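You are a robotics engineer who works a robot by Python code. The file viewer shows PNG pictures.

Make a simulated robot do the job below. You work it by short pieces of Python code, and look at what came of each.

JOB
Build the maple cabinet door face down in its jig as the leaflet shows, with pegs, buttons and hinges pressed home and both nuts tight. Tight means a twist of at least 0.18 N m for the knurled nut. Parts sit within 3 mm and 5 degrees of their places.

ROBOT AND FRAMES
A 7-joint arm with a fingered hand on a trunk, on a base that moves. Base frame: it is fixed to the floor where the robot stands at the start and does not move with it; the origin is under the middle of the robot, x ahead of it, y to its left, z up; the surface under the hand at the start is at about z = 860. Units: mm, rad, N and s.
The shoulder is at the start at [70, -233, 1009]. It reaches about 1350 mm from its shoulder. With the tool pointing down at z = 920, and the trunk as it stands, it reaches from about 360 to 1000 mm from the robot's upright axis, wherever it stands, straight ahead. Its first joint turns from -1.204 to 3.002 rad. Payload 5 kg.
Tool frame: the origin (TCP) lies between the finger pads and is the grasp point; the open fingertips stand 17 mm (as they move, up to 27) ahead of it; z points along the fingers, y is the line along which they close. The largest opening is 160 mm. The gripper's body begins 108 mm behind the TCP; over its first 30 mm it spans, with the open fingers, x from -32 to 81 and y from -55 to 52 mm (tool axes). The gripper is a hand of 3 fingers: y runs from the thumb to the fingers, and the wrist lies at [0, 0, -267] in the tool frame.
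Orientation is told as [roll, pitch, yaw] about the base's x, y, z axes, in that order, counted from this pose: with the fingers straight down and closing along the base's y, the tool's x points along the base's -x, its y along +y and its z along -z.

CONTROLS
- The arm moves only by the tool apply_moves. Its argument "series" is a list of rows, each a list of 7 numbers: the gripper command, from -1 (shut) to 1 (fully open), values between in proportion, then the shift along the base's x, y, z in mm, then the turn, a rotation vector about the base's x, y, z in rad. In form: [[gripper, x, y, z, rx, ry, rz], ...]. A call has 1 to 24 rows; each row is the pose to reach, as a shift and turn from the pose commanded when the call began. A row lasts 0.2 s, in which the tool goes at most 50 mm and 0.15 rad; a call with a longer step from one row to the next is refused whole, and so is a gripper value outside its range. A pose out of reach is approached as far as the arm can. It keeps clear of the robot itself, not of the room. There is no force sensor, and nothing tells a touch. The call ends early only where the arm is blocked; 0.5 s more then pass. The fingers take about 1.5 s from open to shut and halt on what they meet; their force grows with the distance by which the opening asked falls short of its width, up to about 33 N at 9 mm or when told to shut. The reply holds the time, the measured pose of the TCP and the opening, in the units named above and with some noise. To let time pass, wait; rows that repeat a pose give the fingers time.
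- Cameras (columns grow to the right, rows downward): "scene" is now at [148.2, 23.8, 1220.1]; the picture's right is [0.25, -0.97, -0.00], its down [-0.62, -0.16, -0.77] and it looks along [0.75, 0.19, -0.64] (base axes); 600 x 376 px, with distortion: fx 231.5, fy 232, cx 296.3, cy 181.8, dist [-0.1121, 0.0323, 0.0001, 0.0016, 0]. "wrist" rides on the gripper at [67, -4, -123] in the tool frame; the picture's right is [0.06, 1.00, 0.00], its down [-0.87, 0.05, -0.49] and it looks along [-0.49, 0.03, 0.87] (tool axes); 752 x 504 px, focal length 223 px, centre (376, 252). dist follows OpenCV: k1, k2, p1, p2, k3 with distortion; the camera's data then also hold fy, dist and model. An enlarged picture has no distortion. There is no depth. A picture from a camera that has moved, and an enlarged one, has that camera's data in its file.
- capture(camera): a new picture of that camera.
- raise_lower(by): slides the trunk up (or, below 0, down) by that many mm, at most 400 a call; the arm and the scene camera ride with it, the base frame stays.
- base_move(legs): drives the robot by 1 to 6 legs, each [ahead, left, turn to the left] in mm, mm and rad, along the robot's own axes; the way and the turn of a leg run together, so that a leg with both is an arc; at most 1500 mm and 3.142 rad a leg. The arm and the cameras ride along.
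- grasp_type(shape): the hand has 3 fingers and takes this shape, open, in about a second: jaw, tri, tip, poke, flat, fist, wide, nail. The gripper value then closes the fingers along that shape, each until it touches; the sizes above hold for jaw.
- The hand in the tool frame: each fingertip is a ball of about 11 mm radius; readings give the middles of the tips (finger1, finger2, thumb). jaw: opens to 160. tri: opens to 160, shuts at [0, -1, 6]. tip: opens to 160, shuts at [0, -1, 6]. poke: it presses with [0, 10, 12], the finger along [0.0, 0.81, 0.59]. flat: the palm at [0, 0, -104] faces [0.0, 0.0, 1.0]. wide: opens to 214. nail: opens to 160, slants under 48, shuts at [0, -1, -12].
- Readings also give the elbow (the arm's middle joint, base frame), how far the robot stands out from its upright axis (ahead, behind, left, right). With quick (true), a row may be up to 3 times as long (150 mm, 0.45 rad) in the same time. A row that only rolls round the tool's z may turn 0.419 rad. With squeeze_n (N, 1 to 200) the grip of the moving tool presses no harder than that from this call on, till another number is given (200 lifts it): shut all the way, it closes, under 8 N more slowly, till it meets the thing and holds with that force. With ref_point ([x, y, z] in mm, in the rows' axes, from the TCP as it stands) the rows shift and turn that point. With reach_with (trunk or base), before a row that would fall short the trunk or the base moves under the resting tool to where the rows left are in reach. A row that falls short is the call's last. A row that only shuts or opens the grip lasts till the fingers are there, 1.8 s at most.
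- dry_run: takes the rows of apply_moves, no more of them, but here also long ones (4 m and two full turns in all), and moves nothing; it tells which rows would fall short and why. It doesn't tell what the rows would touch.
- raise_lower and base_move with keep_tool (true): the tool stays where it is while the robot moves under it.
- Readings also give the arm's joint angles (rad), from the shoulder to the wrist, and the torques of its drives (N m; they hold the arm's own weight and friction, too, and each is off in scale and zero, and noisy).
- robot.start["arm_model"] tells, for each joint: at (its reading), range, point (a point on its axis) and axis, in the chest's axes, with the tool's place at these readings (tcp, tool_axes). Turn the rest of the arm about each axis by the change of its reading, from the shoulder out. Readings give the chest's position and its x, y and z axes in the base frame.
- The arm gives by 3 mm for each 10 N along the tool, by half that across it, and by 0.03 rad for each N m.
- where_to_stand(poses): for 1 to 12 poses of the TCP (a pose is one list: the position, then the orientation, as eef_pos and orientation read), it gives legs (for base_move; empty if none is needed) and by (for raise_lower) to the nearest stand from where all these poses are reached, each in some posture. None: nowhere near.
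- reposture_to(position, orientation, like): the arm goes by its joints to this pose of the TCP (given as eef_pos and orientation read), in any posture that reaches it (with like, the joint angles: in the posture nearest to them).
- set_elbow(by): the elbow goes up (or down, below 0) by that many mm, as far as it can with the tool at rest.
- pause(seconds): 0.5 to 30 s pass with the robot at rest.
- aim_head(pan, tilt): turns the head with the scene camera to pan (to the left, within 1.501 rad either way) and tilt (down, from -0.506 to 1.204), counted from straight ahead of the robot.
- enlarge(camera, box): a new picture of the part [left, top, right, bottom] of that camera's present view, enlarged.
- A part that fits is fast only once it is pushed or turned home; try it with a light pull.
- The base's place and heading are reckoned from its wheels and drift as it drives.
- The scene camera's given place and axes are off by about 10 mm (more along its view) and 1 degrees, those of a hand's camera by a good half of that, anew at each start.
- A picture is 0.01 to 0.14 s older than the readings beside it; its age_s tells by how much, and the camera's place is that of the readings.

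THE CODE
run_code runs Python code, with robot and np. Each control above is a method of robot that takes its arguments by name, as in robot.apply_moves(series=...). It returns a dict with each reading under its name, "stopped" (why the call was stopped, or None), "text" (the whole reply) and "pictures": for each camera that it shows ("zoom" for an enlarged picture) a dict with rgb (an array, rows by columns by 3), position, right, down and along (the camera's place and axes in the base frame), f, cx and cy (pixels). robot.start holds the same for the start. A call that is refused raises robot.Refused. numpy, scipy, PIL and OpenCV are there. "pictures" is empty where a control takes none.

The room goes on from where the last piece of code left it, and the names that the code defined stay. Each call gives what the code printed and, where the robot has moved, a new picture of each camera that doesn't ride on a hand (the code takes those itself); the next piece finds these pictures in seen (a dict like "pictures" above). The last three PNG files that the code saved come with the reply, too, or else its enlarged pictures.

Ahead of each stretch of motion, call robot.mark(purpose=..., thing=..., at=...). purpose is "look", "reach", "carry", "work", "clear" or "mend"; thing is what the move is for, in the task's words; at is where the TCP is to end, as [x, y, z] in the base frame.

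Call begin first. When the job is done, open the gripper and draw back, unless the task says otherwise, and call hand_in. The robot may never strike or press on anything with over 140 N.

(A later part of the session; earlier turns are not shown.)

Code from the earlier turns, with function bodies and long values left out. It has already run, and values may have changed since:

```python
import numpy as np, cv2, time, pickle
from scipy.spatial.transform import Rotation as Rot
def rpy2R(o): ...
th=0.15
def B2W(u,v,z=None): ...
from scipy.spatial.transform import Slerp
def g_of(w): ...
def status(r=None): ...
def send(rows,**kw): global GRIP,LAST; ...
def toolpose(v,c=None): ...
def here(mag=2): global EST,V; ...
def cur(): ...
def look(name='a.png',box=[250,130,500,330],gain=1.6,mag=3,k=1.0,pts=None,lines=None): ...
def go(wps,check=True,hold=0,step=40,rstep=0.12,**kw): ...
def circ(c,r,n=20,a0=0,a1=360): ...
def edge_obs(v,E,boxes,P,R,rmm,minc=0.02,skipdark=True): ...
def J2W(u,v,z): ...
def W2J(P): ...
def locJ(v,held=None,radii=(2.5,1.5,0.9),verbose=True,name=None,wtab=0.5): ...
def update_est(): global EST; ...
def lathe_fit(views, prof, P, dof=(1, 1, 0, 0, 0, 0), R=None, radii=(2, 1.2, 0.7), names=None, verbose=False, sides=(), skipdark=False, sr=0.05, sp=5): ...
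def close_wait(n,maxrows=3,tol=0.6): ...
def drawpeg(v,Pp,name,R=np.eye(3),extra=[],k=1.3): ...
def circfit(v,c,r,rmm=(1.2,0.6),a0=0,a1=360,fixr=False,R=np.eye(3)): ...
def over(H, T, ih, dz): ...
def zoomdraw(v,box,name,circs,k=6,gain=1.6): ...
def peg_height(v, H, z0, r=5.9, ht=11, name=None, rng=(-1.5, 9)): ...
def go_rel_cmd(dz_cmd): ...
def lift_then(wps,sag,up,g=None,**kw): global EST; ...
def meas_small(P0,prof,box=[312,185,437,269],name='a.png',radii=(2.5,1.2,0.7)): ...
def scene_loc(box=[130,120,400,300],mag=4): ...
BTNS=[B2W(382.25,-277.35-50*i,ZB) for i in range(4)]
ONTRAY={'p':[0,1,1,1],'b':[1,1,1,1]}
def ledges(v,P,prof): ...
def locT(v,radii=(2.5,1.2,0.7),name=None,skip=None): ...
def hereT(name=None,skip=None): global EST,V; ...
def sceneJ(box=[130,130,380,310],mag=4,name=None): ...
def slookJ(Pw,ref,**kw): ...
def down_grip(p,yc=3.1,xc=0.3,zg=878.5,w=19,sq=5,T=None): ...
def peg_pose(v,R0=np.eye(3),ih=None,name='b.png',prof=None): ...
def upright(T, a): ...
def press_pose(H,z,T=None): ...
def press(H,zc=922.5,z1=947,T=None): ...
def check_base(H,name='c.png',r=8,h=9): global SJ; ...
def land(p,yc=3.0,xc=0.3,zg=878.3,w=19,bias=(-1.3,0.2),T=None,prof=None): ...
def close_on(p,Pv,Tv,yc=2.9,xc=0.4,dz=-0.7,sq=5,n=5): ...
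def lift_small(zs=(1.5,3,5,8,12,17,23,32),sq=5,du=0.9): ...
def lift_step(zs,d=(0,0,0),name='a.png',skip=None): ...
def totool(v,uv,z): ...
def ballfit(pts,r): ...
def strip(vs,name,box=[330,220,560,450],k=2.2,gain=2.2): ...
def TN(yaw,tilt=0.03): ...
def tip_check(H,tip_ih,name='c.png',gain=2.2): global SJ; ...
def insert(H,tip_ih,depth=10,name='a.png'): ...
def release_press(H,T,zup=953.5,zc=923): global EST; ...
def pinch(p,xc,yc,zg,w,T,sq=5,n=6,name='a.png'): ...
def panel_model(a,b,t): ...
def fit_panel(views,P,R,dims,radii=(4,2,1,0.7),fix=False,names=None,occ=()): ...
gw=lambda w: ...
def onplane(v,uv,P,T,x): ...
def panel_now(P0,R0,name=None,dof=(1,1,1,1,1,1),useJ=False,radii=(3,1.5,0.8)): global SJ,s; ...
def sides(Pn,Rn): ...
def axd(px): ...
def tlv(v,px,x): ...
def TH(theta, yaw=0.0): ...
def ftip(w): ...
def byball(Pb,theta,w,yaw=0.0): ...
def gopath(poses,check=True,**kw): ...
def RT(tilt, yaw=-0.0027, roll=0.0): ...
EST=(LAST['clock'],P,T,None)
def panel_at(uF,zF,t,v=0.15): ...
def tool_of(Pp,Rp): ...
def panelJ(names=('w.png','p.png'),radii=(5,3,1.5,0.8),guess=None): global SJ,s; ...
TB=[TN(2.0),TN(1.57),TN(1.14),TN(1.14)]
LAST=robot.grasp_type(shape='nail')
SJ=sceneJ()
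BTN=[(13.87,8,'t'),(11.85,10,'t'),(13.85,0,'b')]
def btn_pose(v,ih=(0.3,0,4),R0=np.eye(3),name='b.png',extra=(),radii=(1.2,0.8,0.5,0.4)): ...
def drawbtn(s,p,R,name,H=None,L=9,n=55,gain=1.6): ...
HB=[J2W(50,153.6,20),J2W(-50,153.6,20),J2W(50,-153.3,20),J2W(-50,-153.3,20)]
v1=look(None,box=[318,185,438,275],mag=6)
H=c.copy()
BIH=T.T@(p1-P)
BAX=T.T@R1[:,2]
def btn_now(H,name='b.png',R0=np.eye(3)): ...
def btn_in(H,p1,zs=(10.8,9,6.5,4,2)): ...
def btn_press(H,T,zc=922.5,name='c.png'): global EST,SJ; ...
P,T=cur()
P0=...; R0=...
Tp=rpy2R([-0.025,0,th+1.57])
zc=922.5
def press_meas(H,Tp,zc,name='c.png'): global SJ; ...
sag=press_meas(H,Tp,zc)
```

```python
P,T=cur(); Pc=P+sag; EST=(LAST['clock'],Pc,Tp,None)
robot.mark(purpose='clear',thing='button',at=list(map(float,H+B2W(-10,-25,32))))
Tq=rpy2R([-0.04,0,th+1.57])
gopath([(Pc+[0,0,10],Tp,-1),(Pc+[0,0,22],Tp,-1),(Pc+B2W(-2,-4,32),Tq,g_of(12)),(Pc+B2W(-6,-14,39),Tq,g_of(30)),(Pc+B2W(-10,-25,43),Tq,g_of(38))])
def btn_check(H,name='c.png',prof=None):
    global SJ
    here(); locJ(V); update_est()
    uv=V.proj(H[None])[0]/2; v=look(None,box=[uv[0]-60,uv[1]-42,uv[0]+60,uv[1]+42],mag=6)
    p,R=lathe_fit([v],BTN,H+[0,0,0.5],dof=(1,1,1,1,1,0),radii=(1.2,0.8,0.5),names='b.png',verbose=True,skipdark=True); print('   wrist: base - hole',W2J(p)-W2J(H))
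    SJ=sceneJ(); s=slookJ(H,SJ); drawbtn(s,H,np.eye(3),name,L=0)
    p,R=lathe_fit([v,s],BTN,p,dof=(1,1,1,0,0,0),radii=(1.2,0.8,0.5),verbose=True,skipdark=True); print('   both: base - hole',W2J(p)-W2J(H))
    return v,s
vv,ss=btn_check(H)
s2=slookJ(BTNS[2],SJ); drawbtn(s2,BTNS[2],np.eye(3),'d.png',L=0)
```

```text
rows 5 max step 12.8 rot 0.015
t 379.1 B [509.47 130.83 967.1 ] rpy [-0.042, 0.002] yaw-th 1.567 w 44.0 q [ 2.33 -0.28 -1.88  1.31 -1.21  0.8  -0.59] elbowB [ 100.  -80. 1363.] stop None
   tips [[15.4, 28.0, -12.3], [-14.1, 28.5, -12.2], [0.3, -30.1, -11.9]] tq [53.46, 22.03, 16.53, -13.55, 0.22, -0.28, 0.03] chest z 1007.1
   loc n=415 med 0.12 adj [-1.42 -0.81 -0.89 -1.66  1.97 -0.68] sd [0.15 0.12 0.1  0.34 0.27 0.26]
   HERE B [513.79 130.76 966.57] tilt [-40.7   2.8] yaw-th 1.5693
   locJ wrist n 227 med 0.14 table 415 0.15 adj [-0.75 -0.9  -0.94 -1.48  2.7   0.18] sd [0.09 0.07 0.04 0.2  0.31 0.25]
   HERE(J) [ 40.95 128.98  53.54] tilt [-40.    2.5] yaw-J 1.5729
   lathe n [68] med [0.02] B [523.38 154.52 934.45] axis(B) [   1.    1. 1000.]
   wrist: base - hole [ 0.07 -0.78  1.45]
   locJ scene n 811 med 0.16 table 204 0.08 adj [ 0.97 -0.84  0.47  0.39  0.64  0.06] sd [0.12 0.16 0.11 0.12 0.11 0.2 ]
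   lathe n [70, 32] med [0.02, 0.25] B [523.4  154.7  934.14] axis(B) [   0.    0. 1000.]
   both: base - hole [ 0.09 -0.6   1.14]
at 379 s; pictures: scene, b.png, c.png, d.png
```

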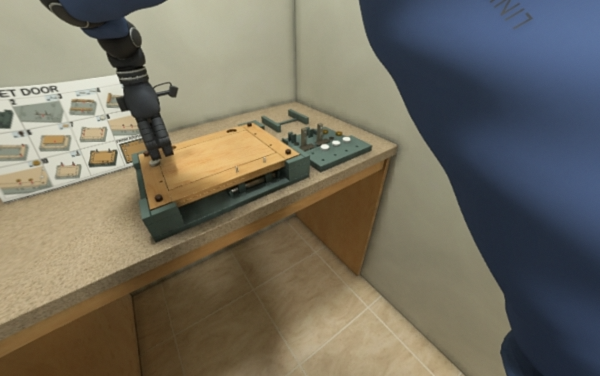

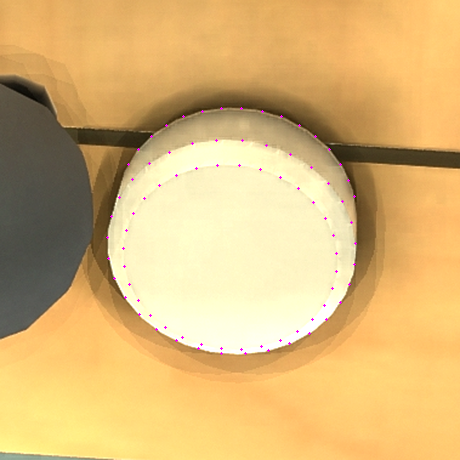

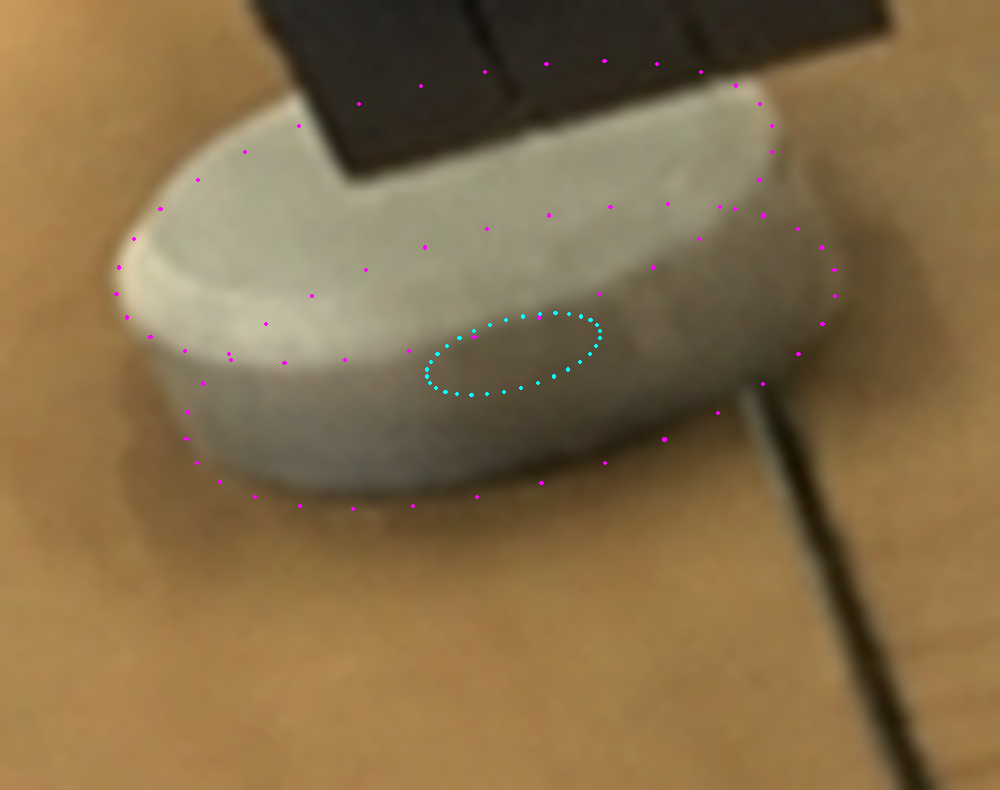

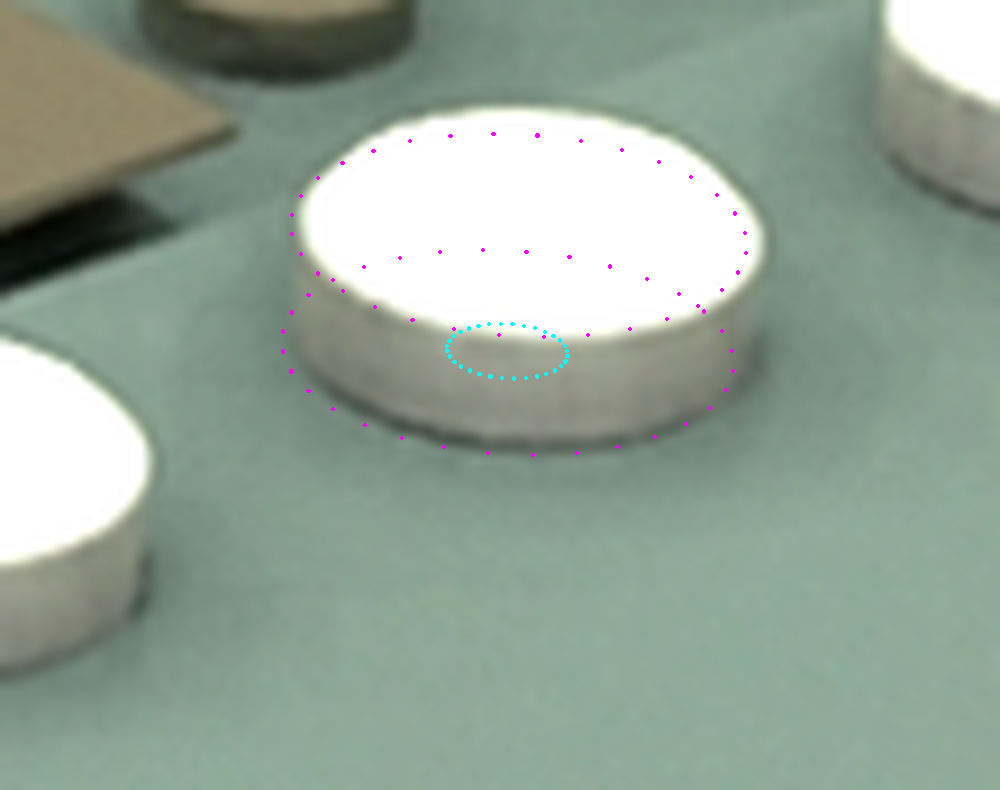

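```python
BTN=[(14.0,8.05,'t'),(11.97,10.1,'t'),(13.98,0,'b')]
P0,R0=cur()
for Hh in HB[1:]:
    Tt=rpy2R([-0.05,0,th+1.3]); Tu=rpy2R([0.0,0,th+1.3])
    rows=[[-1,*map(float,p_-P0),*map(float,Rot.from_matrix(t_@R0.T).as_rotvec())] for p_,t_ in [(BTNS[1]+B2W(0,70,100),TB[1]),(BTNS[1],TB[1]),(BTNS[1]+[0,0,90],TB[1]),(Hh+[0,0,45],Tt),(Hh,Tt),(Hh+[0,0,18],Tu),(Hh+[0,0,-11],Tu),(Hh+[0,0,35],Tu)]]
    print(robot.dry_run(series=rows)['text'][:250])
```

```text
every row is in reach
fingertips at the last pose, as now bent (base frame): [[361.0, 206.0, 979.0], [365.0, 236.0, 979.0], [423.0, 213.0, 979.0]]
every row is in reach
fingertips at the last pose, as now bent (base frame): [[505.0, -83.0, 979.0], [509.0, -53.0, 979.0], [567.0, -76.0, 979.0]]
every row is in reach
fingertips at the last pose, as now bent (base frame): [[406.0, -98.0, 979.0], [410.0, -68.0, 979.0], [468.0, -90.0, 979.0]]
at 379 s; pictures: scene
```

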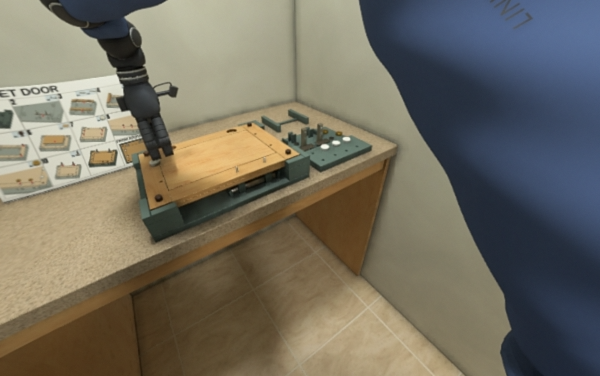

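```python
def btn_approach(i,via=None):
    robot.mark(purpose='reach',thing='button',at=list(map(float,BTNS[i])))
    P,T=cur(); wp=(via or [])+[(BTNS[i]+B2W(0,45,92),TB[i],g_of(38),44),(BTNS[i]+[0,0,62],TB[i],g_of(38),28),(BTNS[i]+[0,0,30],TB[i],g_of(38),16)]
    go(wp); hereT(); return meas_small(BTNS[i],BTN,box=[290,165,460,280])
p,Pv,Tv,v=btn_approach(1); look('b.png',box=[200,130,500,330],mag=3,gain=1.5)
```

```text
t 383.3 B [ 376.74 -323.84  910.6 ] rpy [0.029, -0.001] yaw-th 1.565 w 37.2 q [ 2.29  0.24 -2.24  1.51 -1.19  0.73 -1.06] elbowB [ -54. -333. 1357.] stop None
   tips [[15.1, 29.4, -11.9], [-15.5, 28.5, -11.3], [0.5, -31.6, -12.9]] tq [63.54, 0.85, 18.64, -12.12, 0.14, -0.25, 0.05] chest z 1007.6
   locT n 163 med 0.12 adj [-0.72  0.35  0.77 -0.67  0.38  3.58] sd [0.28 0.23 0.13 1.3  1.78 0.63]
   HERE(T) B [ 381.67 -324.86  910.57] tilt [31.3 -3.1] yaw-th 1.5702
   lathe n [73] med [0.02] B [ 382.86 -328.03  881.3 ] axis(B) [   0.    0. 1000.]
   in tool [ 3.26 -2.11 29.2 ] TCP(B) [ 381.67 -324.86  910.57]
at 383 s; pictures: scene, a.png, b.png
```

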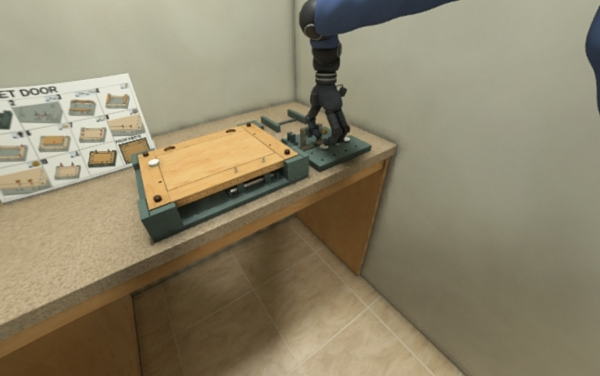

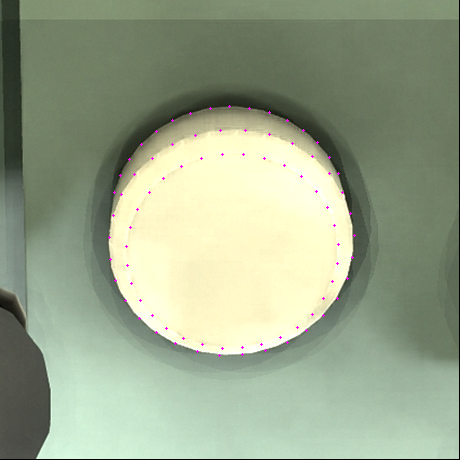

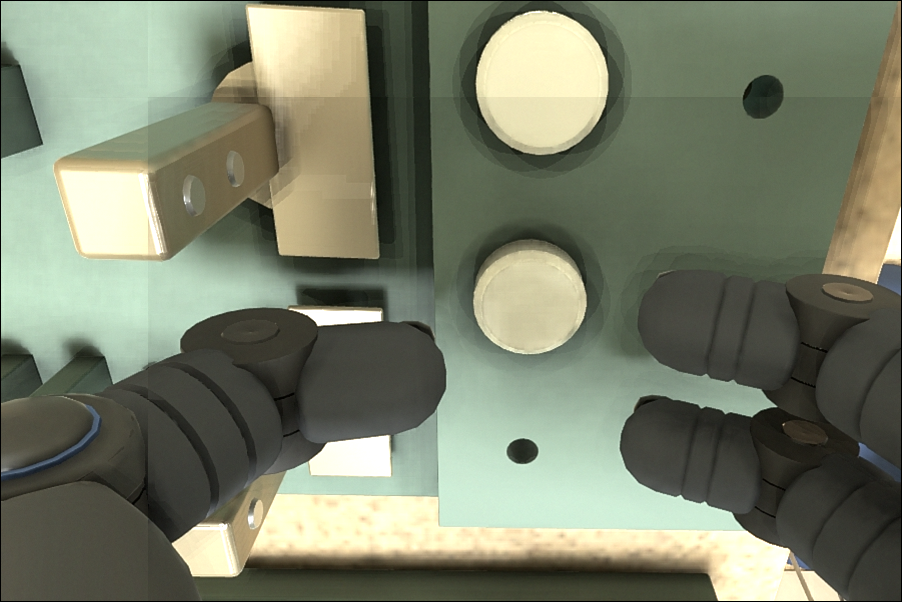

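```python
def btn_pick(i,p):
    global v1,BIH,BAX
    pinch(p,0.3,0.7,880.4,38,TB[i],name=None)
    robot.mark(purpose='carry',thing='button',at=list(map(float,BTNS[i]+[0,0,30])))
    send([[-1,0,0,z,0,0,0] for z in (2,6,12,20,28)]); status(); ONTRAY['b'][i]=0
    hereT(); v1=look(None,box=[318,195,438,285],mag=6); p1,R1=btn_pose(v1,(0,0,2))
    Pv,Tv=toolpose(v1); BIH=Tv.T@(p1-Pv); BAX=Tv.T@R1[:,2]; return p1,R1
p1,R1=btn_pick(1,p)
```

```text
t 390.7 B [ 380.39 -329.14  881.  ] rpy [0.029, -0.003] yaw-th 1.565 w 22.3 q [ 2.26  0.24 -2.25  1.52 -1.15  0.7  -1.04] elbowB [ -47. -344. 1342.] stop None
   tips [[15.0, 18.9, -11.8], [-15.1, 20.1, -10.6], [-0.1, -29.3, -13.1]] tq [61.63, 0.01, 17.17, -11.73, 0.48, -0.74, 0.0] chest z 1010.3
t 392.4 B [ 379.98 -329.79  908.6 ] rpy [0.029, -0.003] yaw-th 1.565 w 5.3 q [ 2.29  0.23 -2.25  1.5  -1.18  0.74 -1.07] elbowB [ -49. -336. 1357.] stop None
   tips [[15.4, 10.4, -10.4], [-14.7, 11.8, -12.4], [-0.5, -17.5, -13.4]] tq [63.86, 1.55, 17.86, -12.02, 0.12, -0.12, 0.01] chest z 1010.3
   locT n 151 med 0.13 adj [-1.05 -0.3   0.46 -0.08  0.82  3.61] sd [0.28 0.22 0.15 1.27 1.76 0.64]
   HERE(T) B [ 385.18 -329.51  908.49] tilt [30.9 -3.6] yaw-th 1.5710
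   lathe n [16] med [0.1] B [ 383.19 -333.76  904.55] axis(B) [192.   1. 981.]
   score 8 base in tool [4.27 1.87 3.99] axis in tool [-0.005, -0.161, -0.987]
at 392 s; pictures: scene, b.png
```

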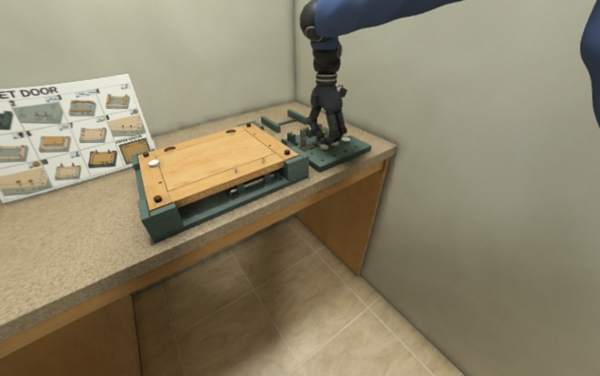

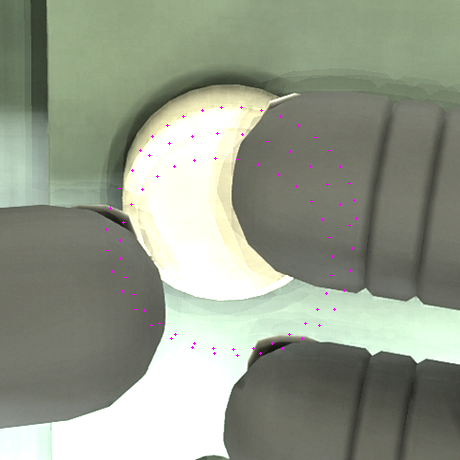

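```python
ONTRAY['b'][1]=1
robot.mark(purpose='mend',thing='button',at=list(map(float,BTNS[1])))
P,T=cur(); Pg=p-T@np.array([0.3,-2,0]); Pg[2]=898
send([[g_of(34),0,0,0,0,0,0]],squeeze_n=200); EST=(LAST['clock'],P,T,None)
go([(Pg,T,g_of(34),5)])
hereT(); p,Pv,Tv,v=meas_small(BTNS[1],BTN,box=[290,165,460,280]); look('b.png',box=[290,175,470,295],mag=4,gain=1.5)
```

```text
t 394.6 B [ 376.92 -327.3   898.1 ] rpy [0.029, -0.001] yaw-th 1.565 w 33.6 q [ 2.28  0.24 -2.24  1.52 -1.17  0.72 -1.05] elbowB [ -53. -343. 1352.] stop None
   tips [[14.5, 27.6, -10.6], [-14.7, 27.1, -11.9], [0.2, -29.5, -13.2]] tq [63.32, 1.36, 18.6, -11.46, 0.27, -0.23, 0.07] chest z 1010.3
   locT n 162 med 0.11 adj [ 0.86  0.56  0.24  0.04 -0.9   3.54] sd [0.26 0.2  0.12 1.23 1.75 0.61]
   HERE(T) B [ 381.41 -327.23  898.31] tilt [30.5 -1.4] yaw-th 1.5707
   lathe n [75] med [0.03] B [ 383.06 -327.94  881.3 ] axis(B) [   0.    0. 1000.]
   in tool [ 0.73 -2.17 16.95] TCP(B) [ 381.41 -327.23  898.31]
at 395 s; pictures: scene, a.png, b.png
```

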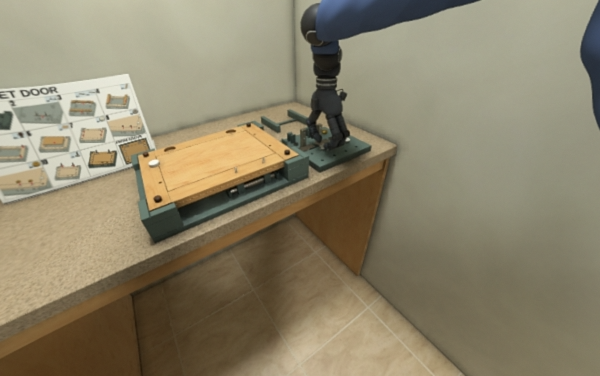

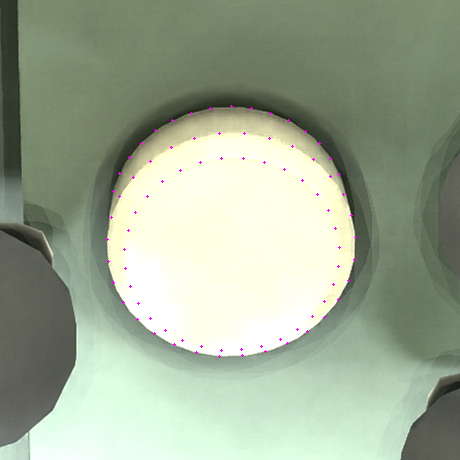

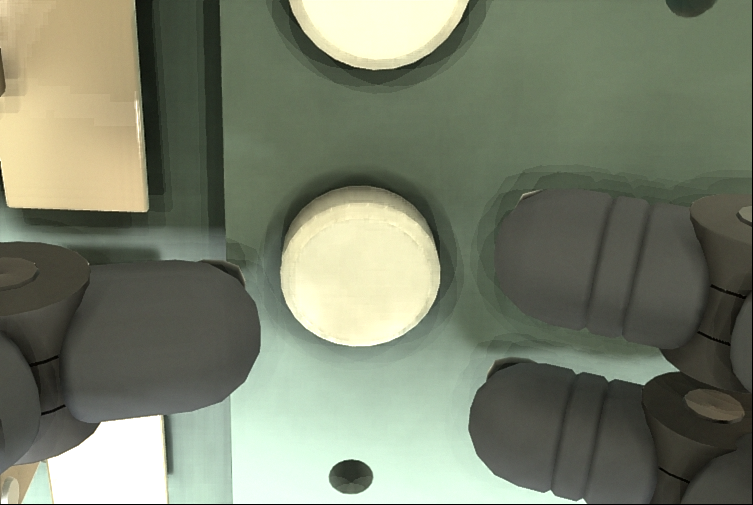

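```python
def btn_pick(i,p,w=34,yc=-2,zg=882.4):
    global v1,BIH,BAX
    pinch(p,0.3,yc,zg,w,TB[i],name=None)
    tp=np.array(LAST['fingertips'])
    if not (36<tp[:2,1].mean()-tp[2,1]<43.5): print('no lift'); return None,None
    robot.mark(purpose='carry',thing='button',at=list(map(float,BTNS[i]+[0,0,30])))
    send([[-1,0,0,z,0,0,0] for z in (2,6,12,20,28)]); status(); ONTRAY['b'][i]=0
    hereT(); v1=look(None,box=[318,195,438,285],mag=6); p1,R1=btn_pose(v1,(0,0,3))
    Pv,Tv=toolpose(v1); BIH=Tv.T@(p1-Pv); BAX=Tv.T@R1[:,2]; return p1,R1
p1,R1=btn_pick(1,p)
```

```text
t 397.6 B [ 375.75 -328.34  882.7 ] rpy [0.029, -0.003] yaw-th 1.565 w 14.3 q [ 2.26  0.25 -2.24  1.53 -1.16  0.7  -1.04] elbowB [ -49. -347. 1344.] stop None
   tips [[14.5, 14.8, -10.8], [-15.1, 16.4, -11.0], [-0.1, -24.6, -12.8]] tq [63.43, 0.87, 18.83, -11.11, 0.27, -0.14, -0.04] chest z 1010.3
t 399.1 B [ 374.97 -328.83  910.4 ] rpy [0.029, -0.003] yaw-th 1.565 w 14.0 q [ 2.29  0.24 -2.24  1.51 -1.19  0.73 -1.07] elbowB [ -55. -338. 1358.] stop None
   tips [[14.5, 14.8, -10.8], [-15.1, 16.4, -11.0], [-0.1, -24.6, -12.8]] tq [64.75, 0.37, 18.75, -12.54, 0.08, -0.14, -0.04] chest z 1010.3
   locT n 148 med 0.12 adj [-1.02  0.15  0.39 -0.39 -0.02  2.75] sd [0.28 0.22 0.15 1.26 1.74 0.61]
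   HERE(T) B [ 380.4  -329.16  910.24] tilt [29.8 -4.1] yaw-th 1.5700
   lathe n [37] med [0.11] B [ 383.11 -329.15  909.54] axis(B) [-213. -107.  971.]
   score 15 base in tool [-0.01 -2.73  0.61] axis in tool [0.104, 0.242, -0.965]
at 399 s; pictures: scene, b.png
```

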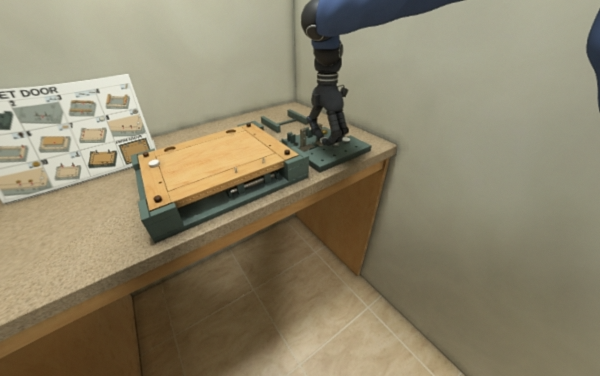

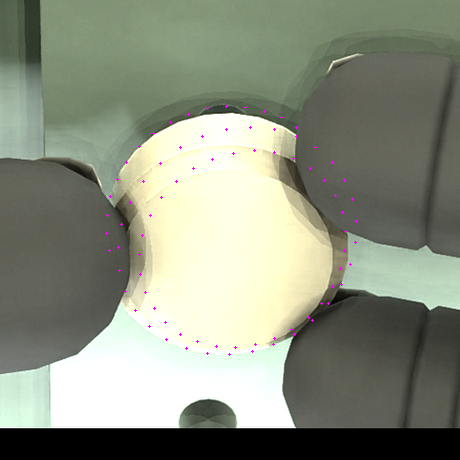

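```python
def btn_fit_now(v1):
    global BIH,BAX
    tp=np.array(LAST['fingertips']); y0=(tp[2,1]+22+tp[:2,1].mean()-17.5)/2
    p1,R1=btn_pose(v1,(0,y0,3)); Pv,Tv=toolpose(v1); BIH=Tv.T@(p1-Pv); BAX=Tv.T@R1[:,2]; return p1,R1
p1,R1=btn_fit_now(v1)
def btn_carry(H,Tn):
    P,T=cur(); Tb=upright(Tn,BAX); E=over(H,Tb,BIH,12); dv=(P-E)*[1,1,0]; dv/=np.linalg.norm(dv)
    robot.mark(purpose='carry',thing='button',at=list(map(float,over(H,Tb,BIH,0))))
    go([(P*[1,1,0]+[0,0,968]-dv*10,T,-1,28),(over(H,Tb,BIH,42)+dv*30,Tb,-1),(over(H,Tb,BIH,24),Tb,-1,22),(E,Tb,-1,9)],step=46)
    return btn_now(H)
if abs(BAX[0])<0.15 and abs(BAX[1])<0.15:
    H=J2W(-50,153.6,20); p1,R1=btn_carry(H,TB[2])
```

```text
lathe n [55] med [0.03] B [ 382.8  -328.66  908.77] axis(B) [   2.   29. 1000.]
   score 21 base in tool [-0.49 -2.44  1.39] axis in tool [-0.034, 0.028, -0.999]
t 403.2 B [418.38 157.14 947.3 ] rpy [0.029, -0.027] yaw-th 1.135 w 14.0 q [ 2.3  -0.18 -1.76  1.56 -1.2   0.74  0.02] elbowB [  82. -137. 1368.] stop None
   tips [[14.5, 14.8, -10.8], [-15.1, 16.4, -11.0], [-0.1, -24.6, -12.8]] tq [50.23, 19.16, 19.52, -12.06, 0.31, -0.16, -0.05] chest z 1008.2
   loc n=258 med 0.15 adj [-0.5  -0.21  1.23  0.63  2.29  0.07] sd [0.21 0.17 0.12 0.26 0.35 0.43]
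   HERE B [421.85 156.58 946.28] tilt [ 29.7 -27.3] yaw-th 1.1368
   locJ wrist n 244 med 0.11 table 258 0.12 adj [ 0.05 -0.22  1.24  0.61  2.75  1.02] sd [0.08 0.06 0.06 0.17 0.3  0.22]
   HERE(J) [-51.15 154.63  33.29] tilt [ 30.1 -27.1] yaw-J 1.1405
   lathe n [54] med [0.02] B [424.7  155.98 944.88] axis(B) [   5.    1. 1000.]
   score 20 base in tool [-0.49 -2.47  1.34] axis in tool [-0.03, 0.026, -0.999]
   base - hole (jig axes) [ 1.28  0.5  11.88] tip [1.23 0.49 2.88]
at 403 s; pictures: scene, b.png
```

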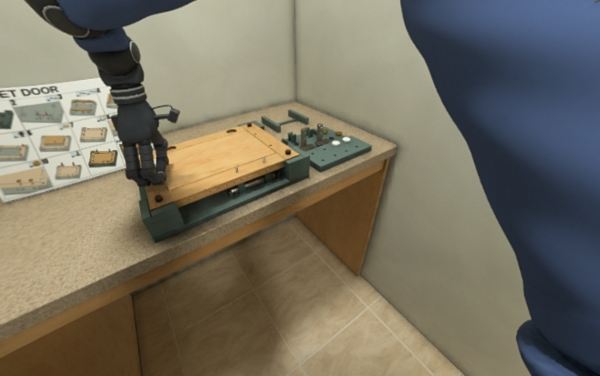

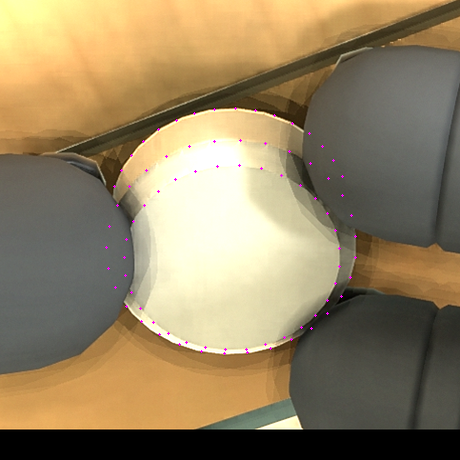

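```python
def btn_pose(v,ih=(0.3,0,4),R0=np.eye(3),name='b.png',extra=(),radii=(1.2,0.8,0.5,0.4)):
    Pv,Tv=toolpose(v); best=None
    for dx,dy,dz in [(0,0,0),(-1.5,0,-1),(1.5,0,-1),(-1.5,0,2),(1.5,0,2),(0,1.5,0),(0,-1.5,0),(3,0,0),(-3,0,0)]:
        P0=Pv+Tv@(np.array(ih,float)+[dx,dy,dz])
        p,R=lathe_fit([v],BTN,P0,dof=(1,1,1,1,1,0),R=R0,radii=radii,sr=0.2,sp=2.5,skipdark=True)
        C=R.T@(v.pos-p); a=np.degrees(np.arctan2(C[1],C[0]))
        E=np.vstack([circ((0,0,z),r,32) if k=='t' else circ((0,0,z),r,16,a-75,a+75) for r,z,k in BTN])
        o=edge_obs(v,E,[],p,R,0.3,minc=0.01); dd=((v.proj(p+o[:,:3]@R.T)-o[:,3:5])*o[:,5:7]).sum(1)/o[:,7]; sc=np.exp(-(dd/0.12)**2).sum()
        if best is None or sc>best[0]: best=(sc,p,R)
        if sc>48: break
    p,R=lathe_fit([v,*extra],BTN,best[1],dof=(1,1,1,1,1,0),R=best[2],radii=(0.6,0.4),names=name,verbose=True,sr=0.2,sp=2.5,skipdark=True)
    print('   score %.0f base in tool'%best[0],Tv.T@(p-Pv),'axis in tool',(Tv.T@R[:,2]).round(3).tolist()); return p,R
p1,R1=btn_in(H,p1,zs=(10.8,9,6.5,4,1.5))
```

```text
rows 5 max step 2.5 rot 0.000
t 404.5 B [416.05 157.8  936.9 ] rpy [0.029, -0.027] yaw-th 1.135 w 14.1 q [ 2.29 -0.18 -1.76  1.58 -1.19  0.72  0.03] elbowB [  83. -141. 1366.] stop None
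   tips [[14.5, 14.8, -10.8], [-15.1, 16.4, -11.0], [-0.1, -24.6, -12.8]] tq [49.6, 16.84, 19.97, -10.18, 0.25, 0.22, 0.0] chest z 1008.2
   loc n=214 med 0.14 adj [-1.1  -1.1   0.68 -1.73  1.56  1.09] sd [0.22 0.17 0.13 0.29 0.37 0.46]
   HERE B [420.21 155.99 936.72] tilt [ 29.6 -27.2] yaw-th 1.1362
   locJ wrist n 232 med 0.11 table 214 0.12 adj [-0.61 -1.12  0.63 -1.64  1.82  1.94] sd [0.07 0.06 0.06 0.17 0.3  0.23]
   HERE(J) [-52.83 154.04  23.67] tilt [ 29.9 -27.2] yaw-J 1.1398
   lathe n [59] med [0.02] B [423.24 155.4  935.32] axis(B) [  -4.   -6. 1000.]
   score 51 base in tool [-0.59 -2.67  1.28] axis in tool [-0.02, 0.031, -0.999]
   base - hole (jig axes) [-0.18 -0.08  2.32] tip [-0.14 -0.03 -6.68]
at 405 s; pictures: scene, b.png
```

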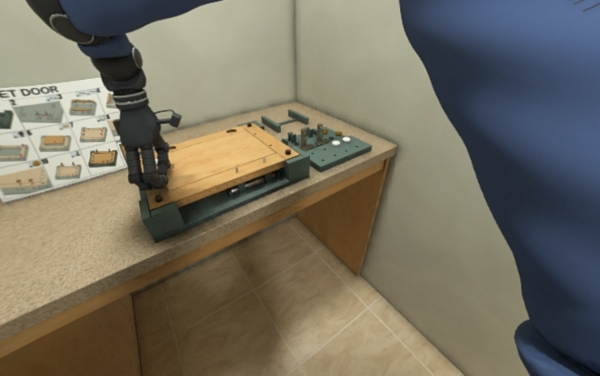

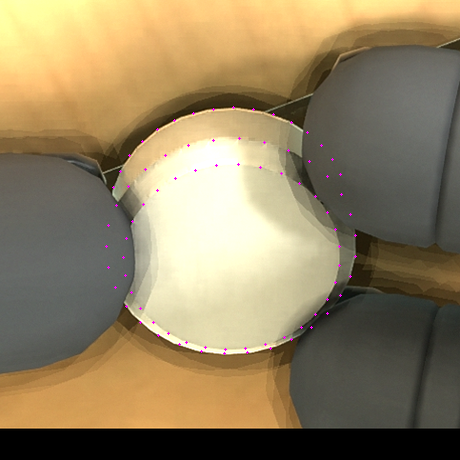

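```python
def btn_press(H,T,zc=923,away=(-8,-25),w=34):
    global EST
    robot.mark(purpose='work',thing='button',at=[float(x) for x in press_pose(H,935,T)])
    P,T0=cur(); Pp=press_pose(H,950.5,T)
    send([[g_of(33),0,0,0,0,0,0]],squeeze_n=200); EST=(LAST['clock'],P,T0,None)
    mid=Slerp([0,1],Rot.from_matrix([T0,T]))([0.5])[0].as_matrix()
    gopath([(P+[0,0,6],T0,g_of(33)),(Pp+[0,0,-1],mid,g_of(28)),(Pp,T,-1),(Pp+[0,0,-0.1],T,-1),(Pp+[0,0,-0.5],T,-1)]+[(press_pose(H,z,T),T,-1) for z in (946.5,942,937,932,927,zc,zc-0.1)])
    if 'short' in LAST['text']: return
    here(); locJ(V); update_est(); P1,_=cur(); Pc=press_pose(H,zc,T); print('force ~',(P1[2]-zc)/0.3)
    EST=(LAST['clock'],Pc*[0,0,1]+P1*[1,1,0],T,None); Pc=EST[1].copy(); a=B2W(*away,0)
    robot.mark(purpose='clear',thing='button',at=list(map(float,Pc+a+[0,0,43])))
    gopath([(Pc+[0,0,10],T,-1),(Pc+[0,0,22],T,-1),(Pc+a*0.15+[0,0,32],T,g_of(12)),(Pc+a*0.55+[0,0,39],T,g_of(28)),(Pc+a+[0,0,43],T,g_of(w))])
    return btn_check(H)
btn_press(H,TB[2]);
```

```text
rows 12 max step 8.4 rot 0.014
t 408.7 B [419.37 154.97 934.3 ] rpy [0.022, -0.01] yaw-th 1.136 w 0.7 q [ 2.3  -0.2  -1.78  1.56 -1.19  0.74  0.02] elbowB [  88. -129. 1366.] stop None
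   tips [[15.3, 1.8, -18.5], [-14.7, 1.5, -18.3], [0.3, -7.7, -20.1]] tq [30.11, 7.92, 4.78, -2.59, 0.48, -0.85, -0.04] chest z 1008.8
   loc n=169 med 0.14 adj [-0.27 -0.43  0.97  0.01  1.78 -0.85] sd [0.21 0.17 0.13 0.31 0.38 0.45]
   HERE B [423.44 154.77 935.61] tilt [23.3 -9.1] yaw-th 1.1373
   locJ wrist n 235 med 0.10 table 169 0.13 adj [ 0.22 -0.45  1.02 -0.08  2.2   0.02] sd [0.07 0.06 0.06 0.18 0.31 0.23]
   HERE(J) [-49.6  152.81  22.66] tilt [23.7 -8.9] yaw-J 1.1409
force ~ 42.19514807795084
rows 5 max step 12.6 rot 0.000
t 410.2 B [412.96 130.65 965.9 ] rpy [0.024, -0.003] yaw-th 1.135 w 27.0 q [ 2.33 -0.15 -1.78  1.56 -1.22  0.78 -0.03] elbowB [  65. -139. 1380.] stop None
   tips [[15.2, 26.8, -11.3], [-15.1, 27.3, -11.5], [-0.8, -28.0, -12.2]] tq [51.06, 18.17, 18.59, -12.92, 0.2, -0.15, -0.08] chest z 1008.7
   loc n=375 med 0.13 adj [-0.88 -0.49 -0.34 -0.87  0.68 -1.57] sd [0.19 0.17 0.11 0.25 0.29 0.37]
   HERE B [416.69 130.08 965.46] tilt [26.5 -5.2] yaw-th 1.1375
   locJ wrist n 226 med 0.11 table 375 0.13 adj [-0.33 -0.63 -0.31 -0.73  1.27 -0.82] sd [0.07 0.07 0.06 0.18 0.27 0.22]
   HERE(J) [-56.25 128.01  52.49] tilt [27.2 -5.2] yaw-J 1.1409
   lathe n [74] med [0.02] B [423.53 155.75 932.92] axis(B) [  -2.   -1. 1000.]
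   wrist: base - hole [ 0.12  0.27 -0.08]
   locJ scene n 742 med 0.17 table 182 0.09 adj [ 1.08 -0.91  0.38  0.41  0.56 -0.05] sd [0.12 0.17 0.11 0.13 0.11 0.2 ]
   lathe n [71, 46] med [0.03, 0.22] B [423.46 155.54 933.26] axis(B) [   0.    0. 1000.]
   both: base - hole [0.05 0.06 0.26]
at 410 s; pictures: scene, b.png, c.png
```

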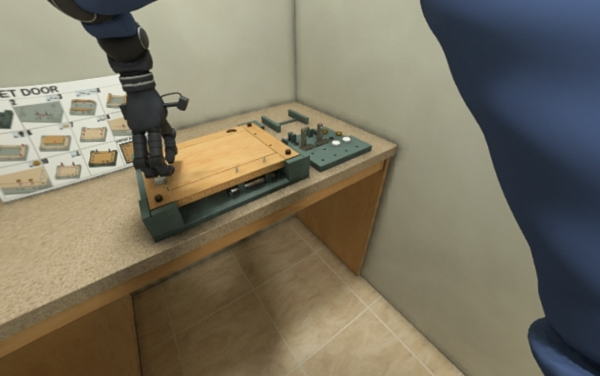

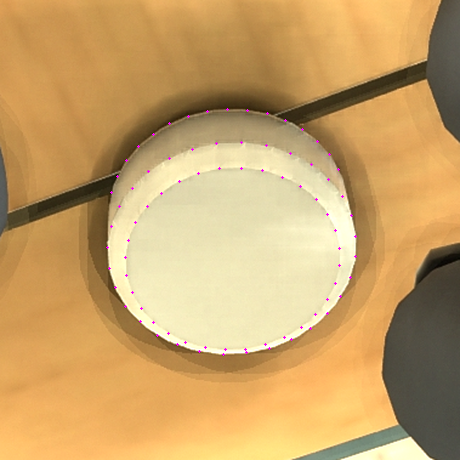

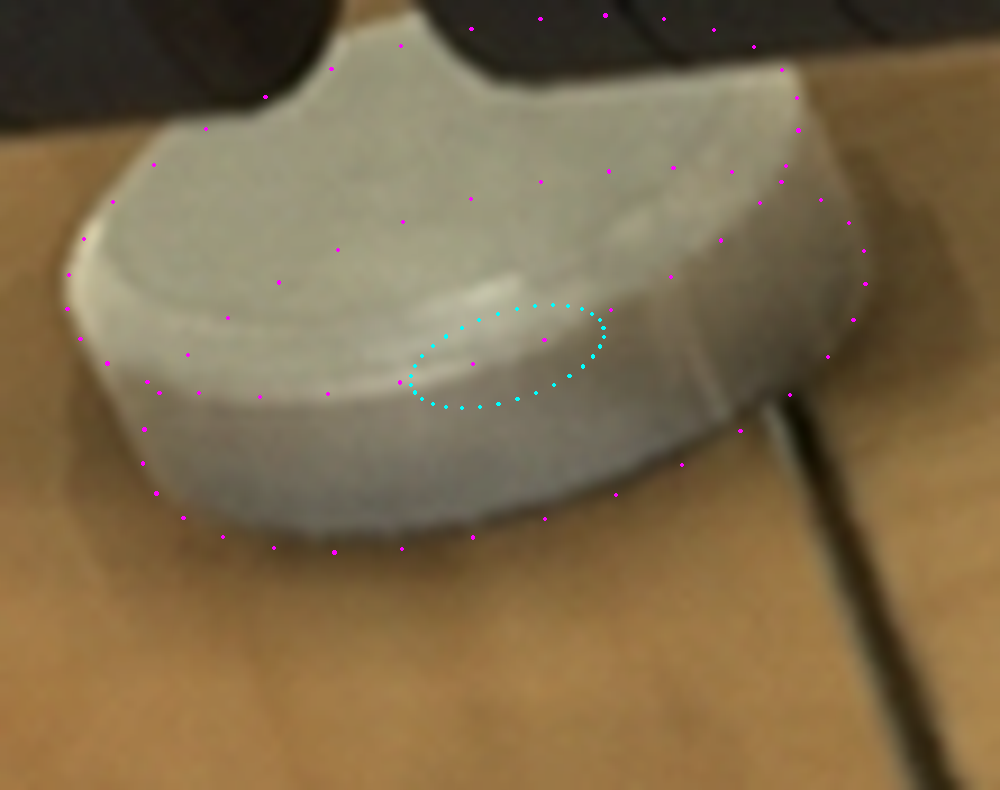

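```python
def btn_approach(i,via=None,w=34,yc=-1.5):
    robot.mark(purpose='reach',thing='button',at=list(map(float,BTNS[i])))
    T=TB[i]; B=BTNS[i]-T@np.array([0.3,yc,0]); B[2]=BTNS[i][2]
    wp=(via or [])+[(B+B2W(0,45,90),T,g_of(w),46),(B+[0,0,58],T,g_of(w),30),(B+[0,0,22],T,g_of(w),18)]
    go(wp); hereT(); return meas_small(BTNS[i],BTN,box=[290,165,460,280])
def btn_pick(i,p,w=34,yc=-1.5,zg=882.4):
    global v1
    pinch(p,0.3,yc,zg,w,TB[i],name=None)
    tp=np.array(LAST['fingertips'])
    if not (36<tp[:2,1].mean()-tp[2,1]<43.5): print('no lift'); return None,None
    robot.mark(purpose='carry',thing='button',at=list(map(float,BTNS[i]+[0,0,30])))
    send([[-1,0,0,z,0,0,0] for z in (2,6,12,20,28)]); status(); ONTRAY['b'][i]=0
    hereT(); v1=look(None,box=[318,195,438,285],mag=6); return btn_fit_now(v1)
p,Pv,Tv,v=btn_approach(2); look('b.png',box=[250,150,500,320],mag=3,gain=1.5)
```

```text
t 413.9 B [ 376.44 -376.68  901.3 ] rpy [0.027, -0.003] yaw-th 1.137 w 33.6 q [ 2.27  0.26 -2.28  1.45 -1.19  0.74 -0.72] elbowB [ -53. -350. 1342.] stop None
   tips [[15.2, 26.8, -11.3], [-15.1, 27.3, -11.5], [0.2, -28.8, -13.4]] tq [66.41, 0.23, 18.65, -11.6, 0.25, -0.22, -0.02] chest z 1008.7
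   locT n 167 med 0.10 adj [ 0.22 -0.6   0.74 -0.01  0.61  3.59] sd [0.28 0.16 0.2  1.15 1.77 0.6 ]
   HERE(T) B [ 381.39 -375.94  901.39] tilt [27.9 -2.8] yaw-th 1.1413
   lathe n [67] med [0.02] B [ 382.87 -378.03  881.3 ] axis(B) [   0.    0. 1000.]
   in tool [ 1.34 -2.78 20.02] TCP(B) [ 381.39 -375.94  901.39]
at 414 s; pictures: scene, a.png, b.png
```

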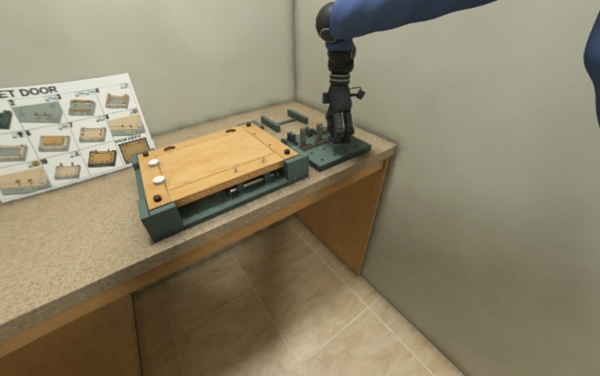

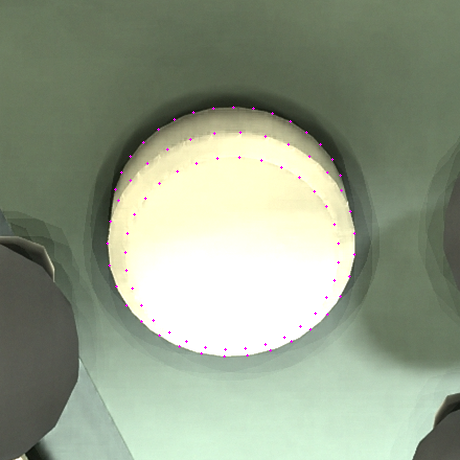

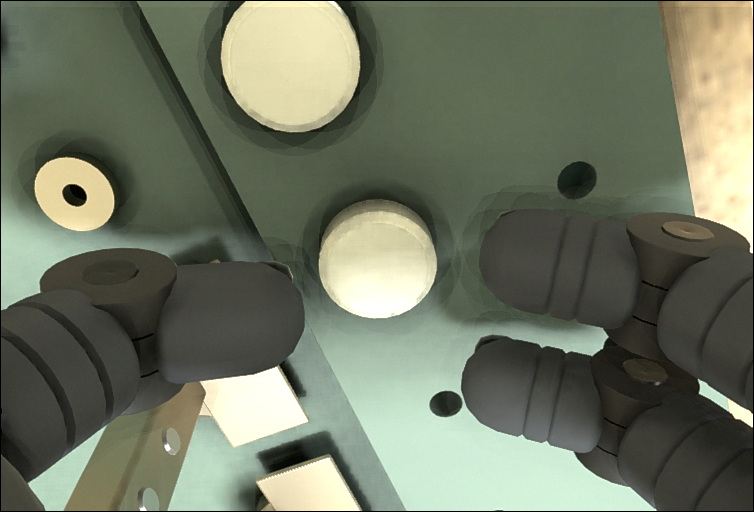

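```python
p1,R1=btn_pick(2,p)
if p1 is not None and abs(BAX[0])<0.15 and abs(BAX[1])<0.15 and abs(LAST['width']-15)<3.5:
    H=J2W(50.1,-153.2,20); p1,R1=btn_carry(H,TB[3])
```

```text
t 417.7 B [ 374.74 -374.51  884.2 ] rpy [0.027, -0.003] yaw-th 1.137 w 14.3 q [ 2.26  0.26 -2.29  1.47 -1.16  0.73 -0.7 ] elbowB [ -54. -355. 1341.] stop None
   tips [[15.0, 14.2, -10.8], [-15.2, 16.3, -10.7], [0.4, -25.6, -13.0]] tq [66.61, -0.77, 18.99, -12.38, 0.37, -0.23, 0.01] chest z 1008.8
t 419.1 B [ 374.76 -377.74  911.3 ] rpy [0.027, -0.003] yaw-th 1.137 w 14.3 q [ 2.29  0.25 -2.3   1.44 -1.18  0.76 -0.73] elbowB [ -61. -343. 1350.] stop None
   tips [[15.0, 14.2, -10.8], [-15.2, 16.3, -10.7], [0.4, -25.6, -13.0]] tq [66.56, -0.51, 18.44, -12.39, 0.15, -0.08, -0.04] chest z 1008.7
   locT n 129 med 0.07 adj [-1.02 -0.73  0.5   0.29 -0.28  2.11] sd [0.3  0.16 0.2  1.13 1.8  0.53]
   HERE(T) B [ 380.5  -377.32  912.08] tilt [27.4 -3.3] yaw-th 1.1417
   lathe n [60] med [0.02] B [ 382.93 -377.83  910.04] axis(B) [  -4.   16. 1000.]
   score 57 base in tool [-0.54 -2.48  1.97] axis in tool [-0.016, 0.038, -0.999]
t 421.8 B [ 515.29 -151.2   947.2 ] rpy [0.036, -0.008] yaw-th 1.145 w 14.3 q [ 2.25 -0.09 -2.15  1.2  -1.25  0.89 -0.59] elbowB [  73. -197. 1344.] stop None
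   tips [[15.0, 14.2, -10.8], [-15.2, 16.3, -10.7], [0.4, -25.6, -13.0]] tq [65.79, 12.92, 15.29, -13.65, 0.31, -0.18, 0.07] chest z 1009.0
   loc n=194 med 0.17 adj [-1.28 -0.8   0.35 -1.62  2.8   0.29] sd [0.11 0.15 0.16 0.37 0.33 0.3 ]
   HERE B [ 519.57 -151.19  947.75] tilt [38.6 -9.6] yaw-th 1.1453
   locJ wrist n 397 med 0.17 table 194 0.12 adj [-1.05 -1.06 -0.17 -1.35  1.91  0.75] sd [0.09 0.06 0.05 0.3  0.19 0.22]
   HERE(J) [  47.26 -153.08   34.26] tilt [ 37.8 -10.1] yaw-J 1.1484
   lathe n [59] med [0.02] B [ 522.25 -152.05  945.36] axis(B) [   6.    4. 1000.]
   score 54 base in tool [-0.43 -2.5   1.81] axis in tool [-0.016, 0.034, -0.999]
   base - hole (jig axes) [-0.43 -0.46 12.36] tip [-0.48 -0.5   3.36]
at 422 s; pictures: scene, b.png
```

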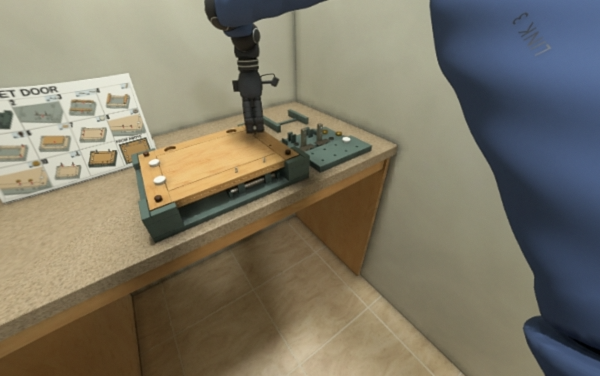

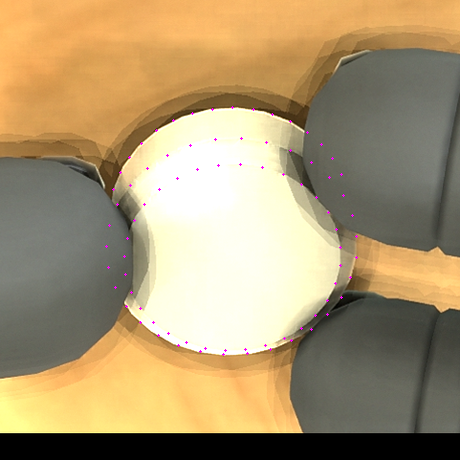

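```python
p1,R1=btn_in(H,p1,zs=(10.8,8.5,6,3.5,1.5))
e=W2J(p1)-W2J(H)
if e[2]<4 and np.hypot(e[0],e[1])<1.3 and R1[2,2]>0.99: btn_press(H,TB[3],away=(-14,-22))
```

```text
rows 5 max step 2.5 rot 0.000
t 423.0 B [ 515.77 -149.35  935.5 ] rpy [0.036, -0.01] yaw-th 1.145 w 14.4 q [ 2.24 -0.09 -2.14  1.21 -1.25  0.87 -0.58] elbowB [  75. -201. 1338.] stop None
   tips [[15.0, 14.2, -10.8], [-15.2, 16.3, -10.7], [0.4, -25.6, -13.0]] tq [65.7, 12.07, 16.18, -13.5, 0.42, -0.34, 0.04] chest z 1009.0
   loc n=173 med 0.14 adj [-0.46 -0.74  1.06 -0.77  1.45 -0.57] sd [0.11 0.14 0.15 0.34 0.31 0.3 ]
   HERE B [ 520.32 -150.55  936.89] tilt [ 38.5 -10.2] yaw-th 1.1458
   locJ wrist n 375 med 0.19 table 173 0.09 adj [-0.24 -0.9   0.62 -0.83  0.59 -0.1 ] sd [0.08 0.06 0.05 0.29 0.18 0.22]
   HERE(J) [  48.   -152.38   23.46] tilt [ 37.6 -10.4] yaw-J 1.1490
   lathe n [53] med [0.02] B [ 522.94 -151.35  934.59] axis(B) [   8.    4. 1000.]
   score 53 base in tool [-0.41 -2.46  1.78] axis in tool [-0.017, 0.032, -0.999]
   base - hole (jig axes) [0.25 0.24 1.59] tip [ 0.18  0.2  -7.41]
rows 12 max step 8.3 rot 0.007
t 426.8 B [ 520.56 -153.11  939.5 ] rpy [0.025, -0.007] yaw-th 1.134 w 6.8 q [ 2.23 -0.1  -2.15  1.18 -1.25  0.87 -0.58] elbowB [  79. -198. 1335.] stop None
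   tips [[14.9, 8.5, -14.5], [-14.9, 8.7, -13.6], [-0.4, -16.0, -16.4]] tq [32.67, 1.9, 4.97, 1.01, 0.4, 0.18, -0.02] chest z 1009.1
   loc n=189 med 0.16 adj [-0.99  0.3   0.53  0.61 -0.46  0.76] sd [0.11 0.14 0.15 0.34 0.32 0.29]
   HERE B [ 525.73 -153.7   939.13] tilt [26.8 -8.1] yaw-th 1.1349
   locJ wrist n 411 med 0.16 table 189 0.13 adj [-0.64  0.26  0.19  0.25 -0.98  1.18] sd [0.08 0.06 0.05 0.28 0.19 0.22]
   HERE(J) [  53.51 -155.45   25.77] tilt [26.2 -7.9] yaw-J 1.1380
force ~ 52.570249803645765
rows 5 max step 12.6 rot 0.000
t 428.3 B [ 506.32 -175.74  965.2 ] rpy [0.029, -0.004] yaw-th 1.134 w 30.3 q [ 2.28 -0.07 -2.18  1.2  -1.26  0.91 -0.62] elbowB [  65. -202. 1354.] stop None
   tips [[15.4, 27.4, -12.2], [-14.5, 27.5, -11.6], [-0.4, -28.9, -13.2]] tq [65.19, 10.82, 14.55, -13.8, 0.17, -0.15, -0.05] chest z 1008.3
   loc n=188 med 0.16 adj [-1.05 -0.82  0.39 -0.42  3.19  2.28] sd [0.11 0.13 0.14 0.3  0.29 0.25]
   HERE B [ 510.58 -176.08  965.78] tilt [32.2 -4.3] yaw-th 1.1367
   locJ wrist n 378 med 0.21 table 188 0.21 adj [-0.81 -1.16 -0.3   0.7   2.24  2.55] sd [0.1  0.06 0.06 0.28 0.22 0.25]
   HERE(J) [  38.37 -177.96   52.18] tilt [31.6 -5.7] yaw-J 1.1397
   lathe n [70] med [0.02] B [ 522.1  -150.92  932.7 ] axis(B) [  -4.   -2. 1000.]
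   wrist: base - hole [-0.59  0.66 -0.3 ]
   locJ scene n 839 med 0.17 table 249 0.08 adj [ 0.95 -1.22  0.35  0.55  0.57  0.14] sd [0.12 0.16 0.12 0.12 0.11 0.19]
   lathe n [68, 59] med [0.04, 0.15] B [ 522.01 -151.15  933.08] axis(B) [   0.    0. 1000.]
   both: base - hole [-0.68  0.44  0.08]
at 428 s; pictures: scene, b.png, c.png
```

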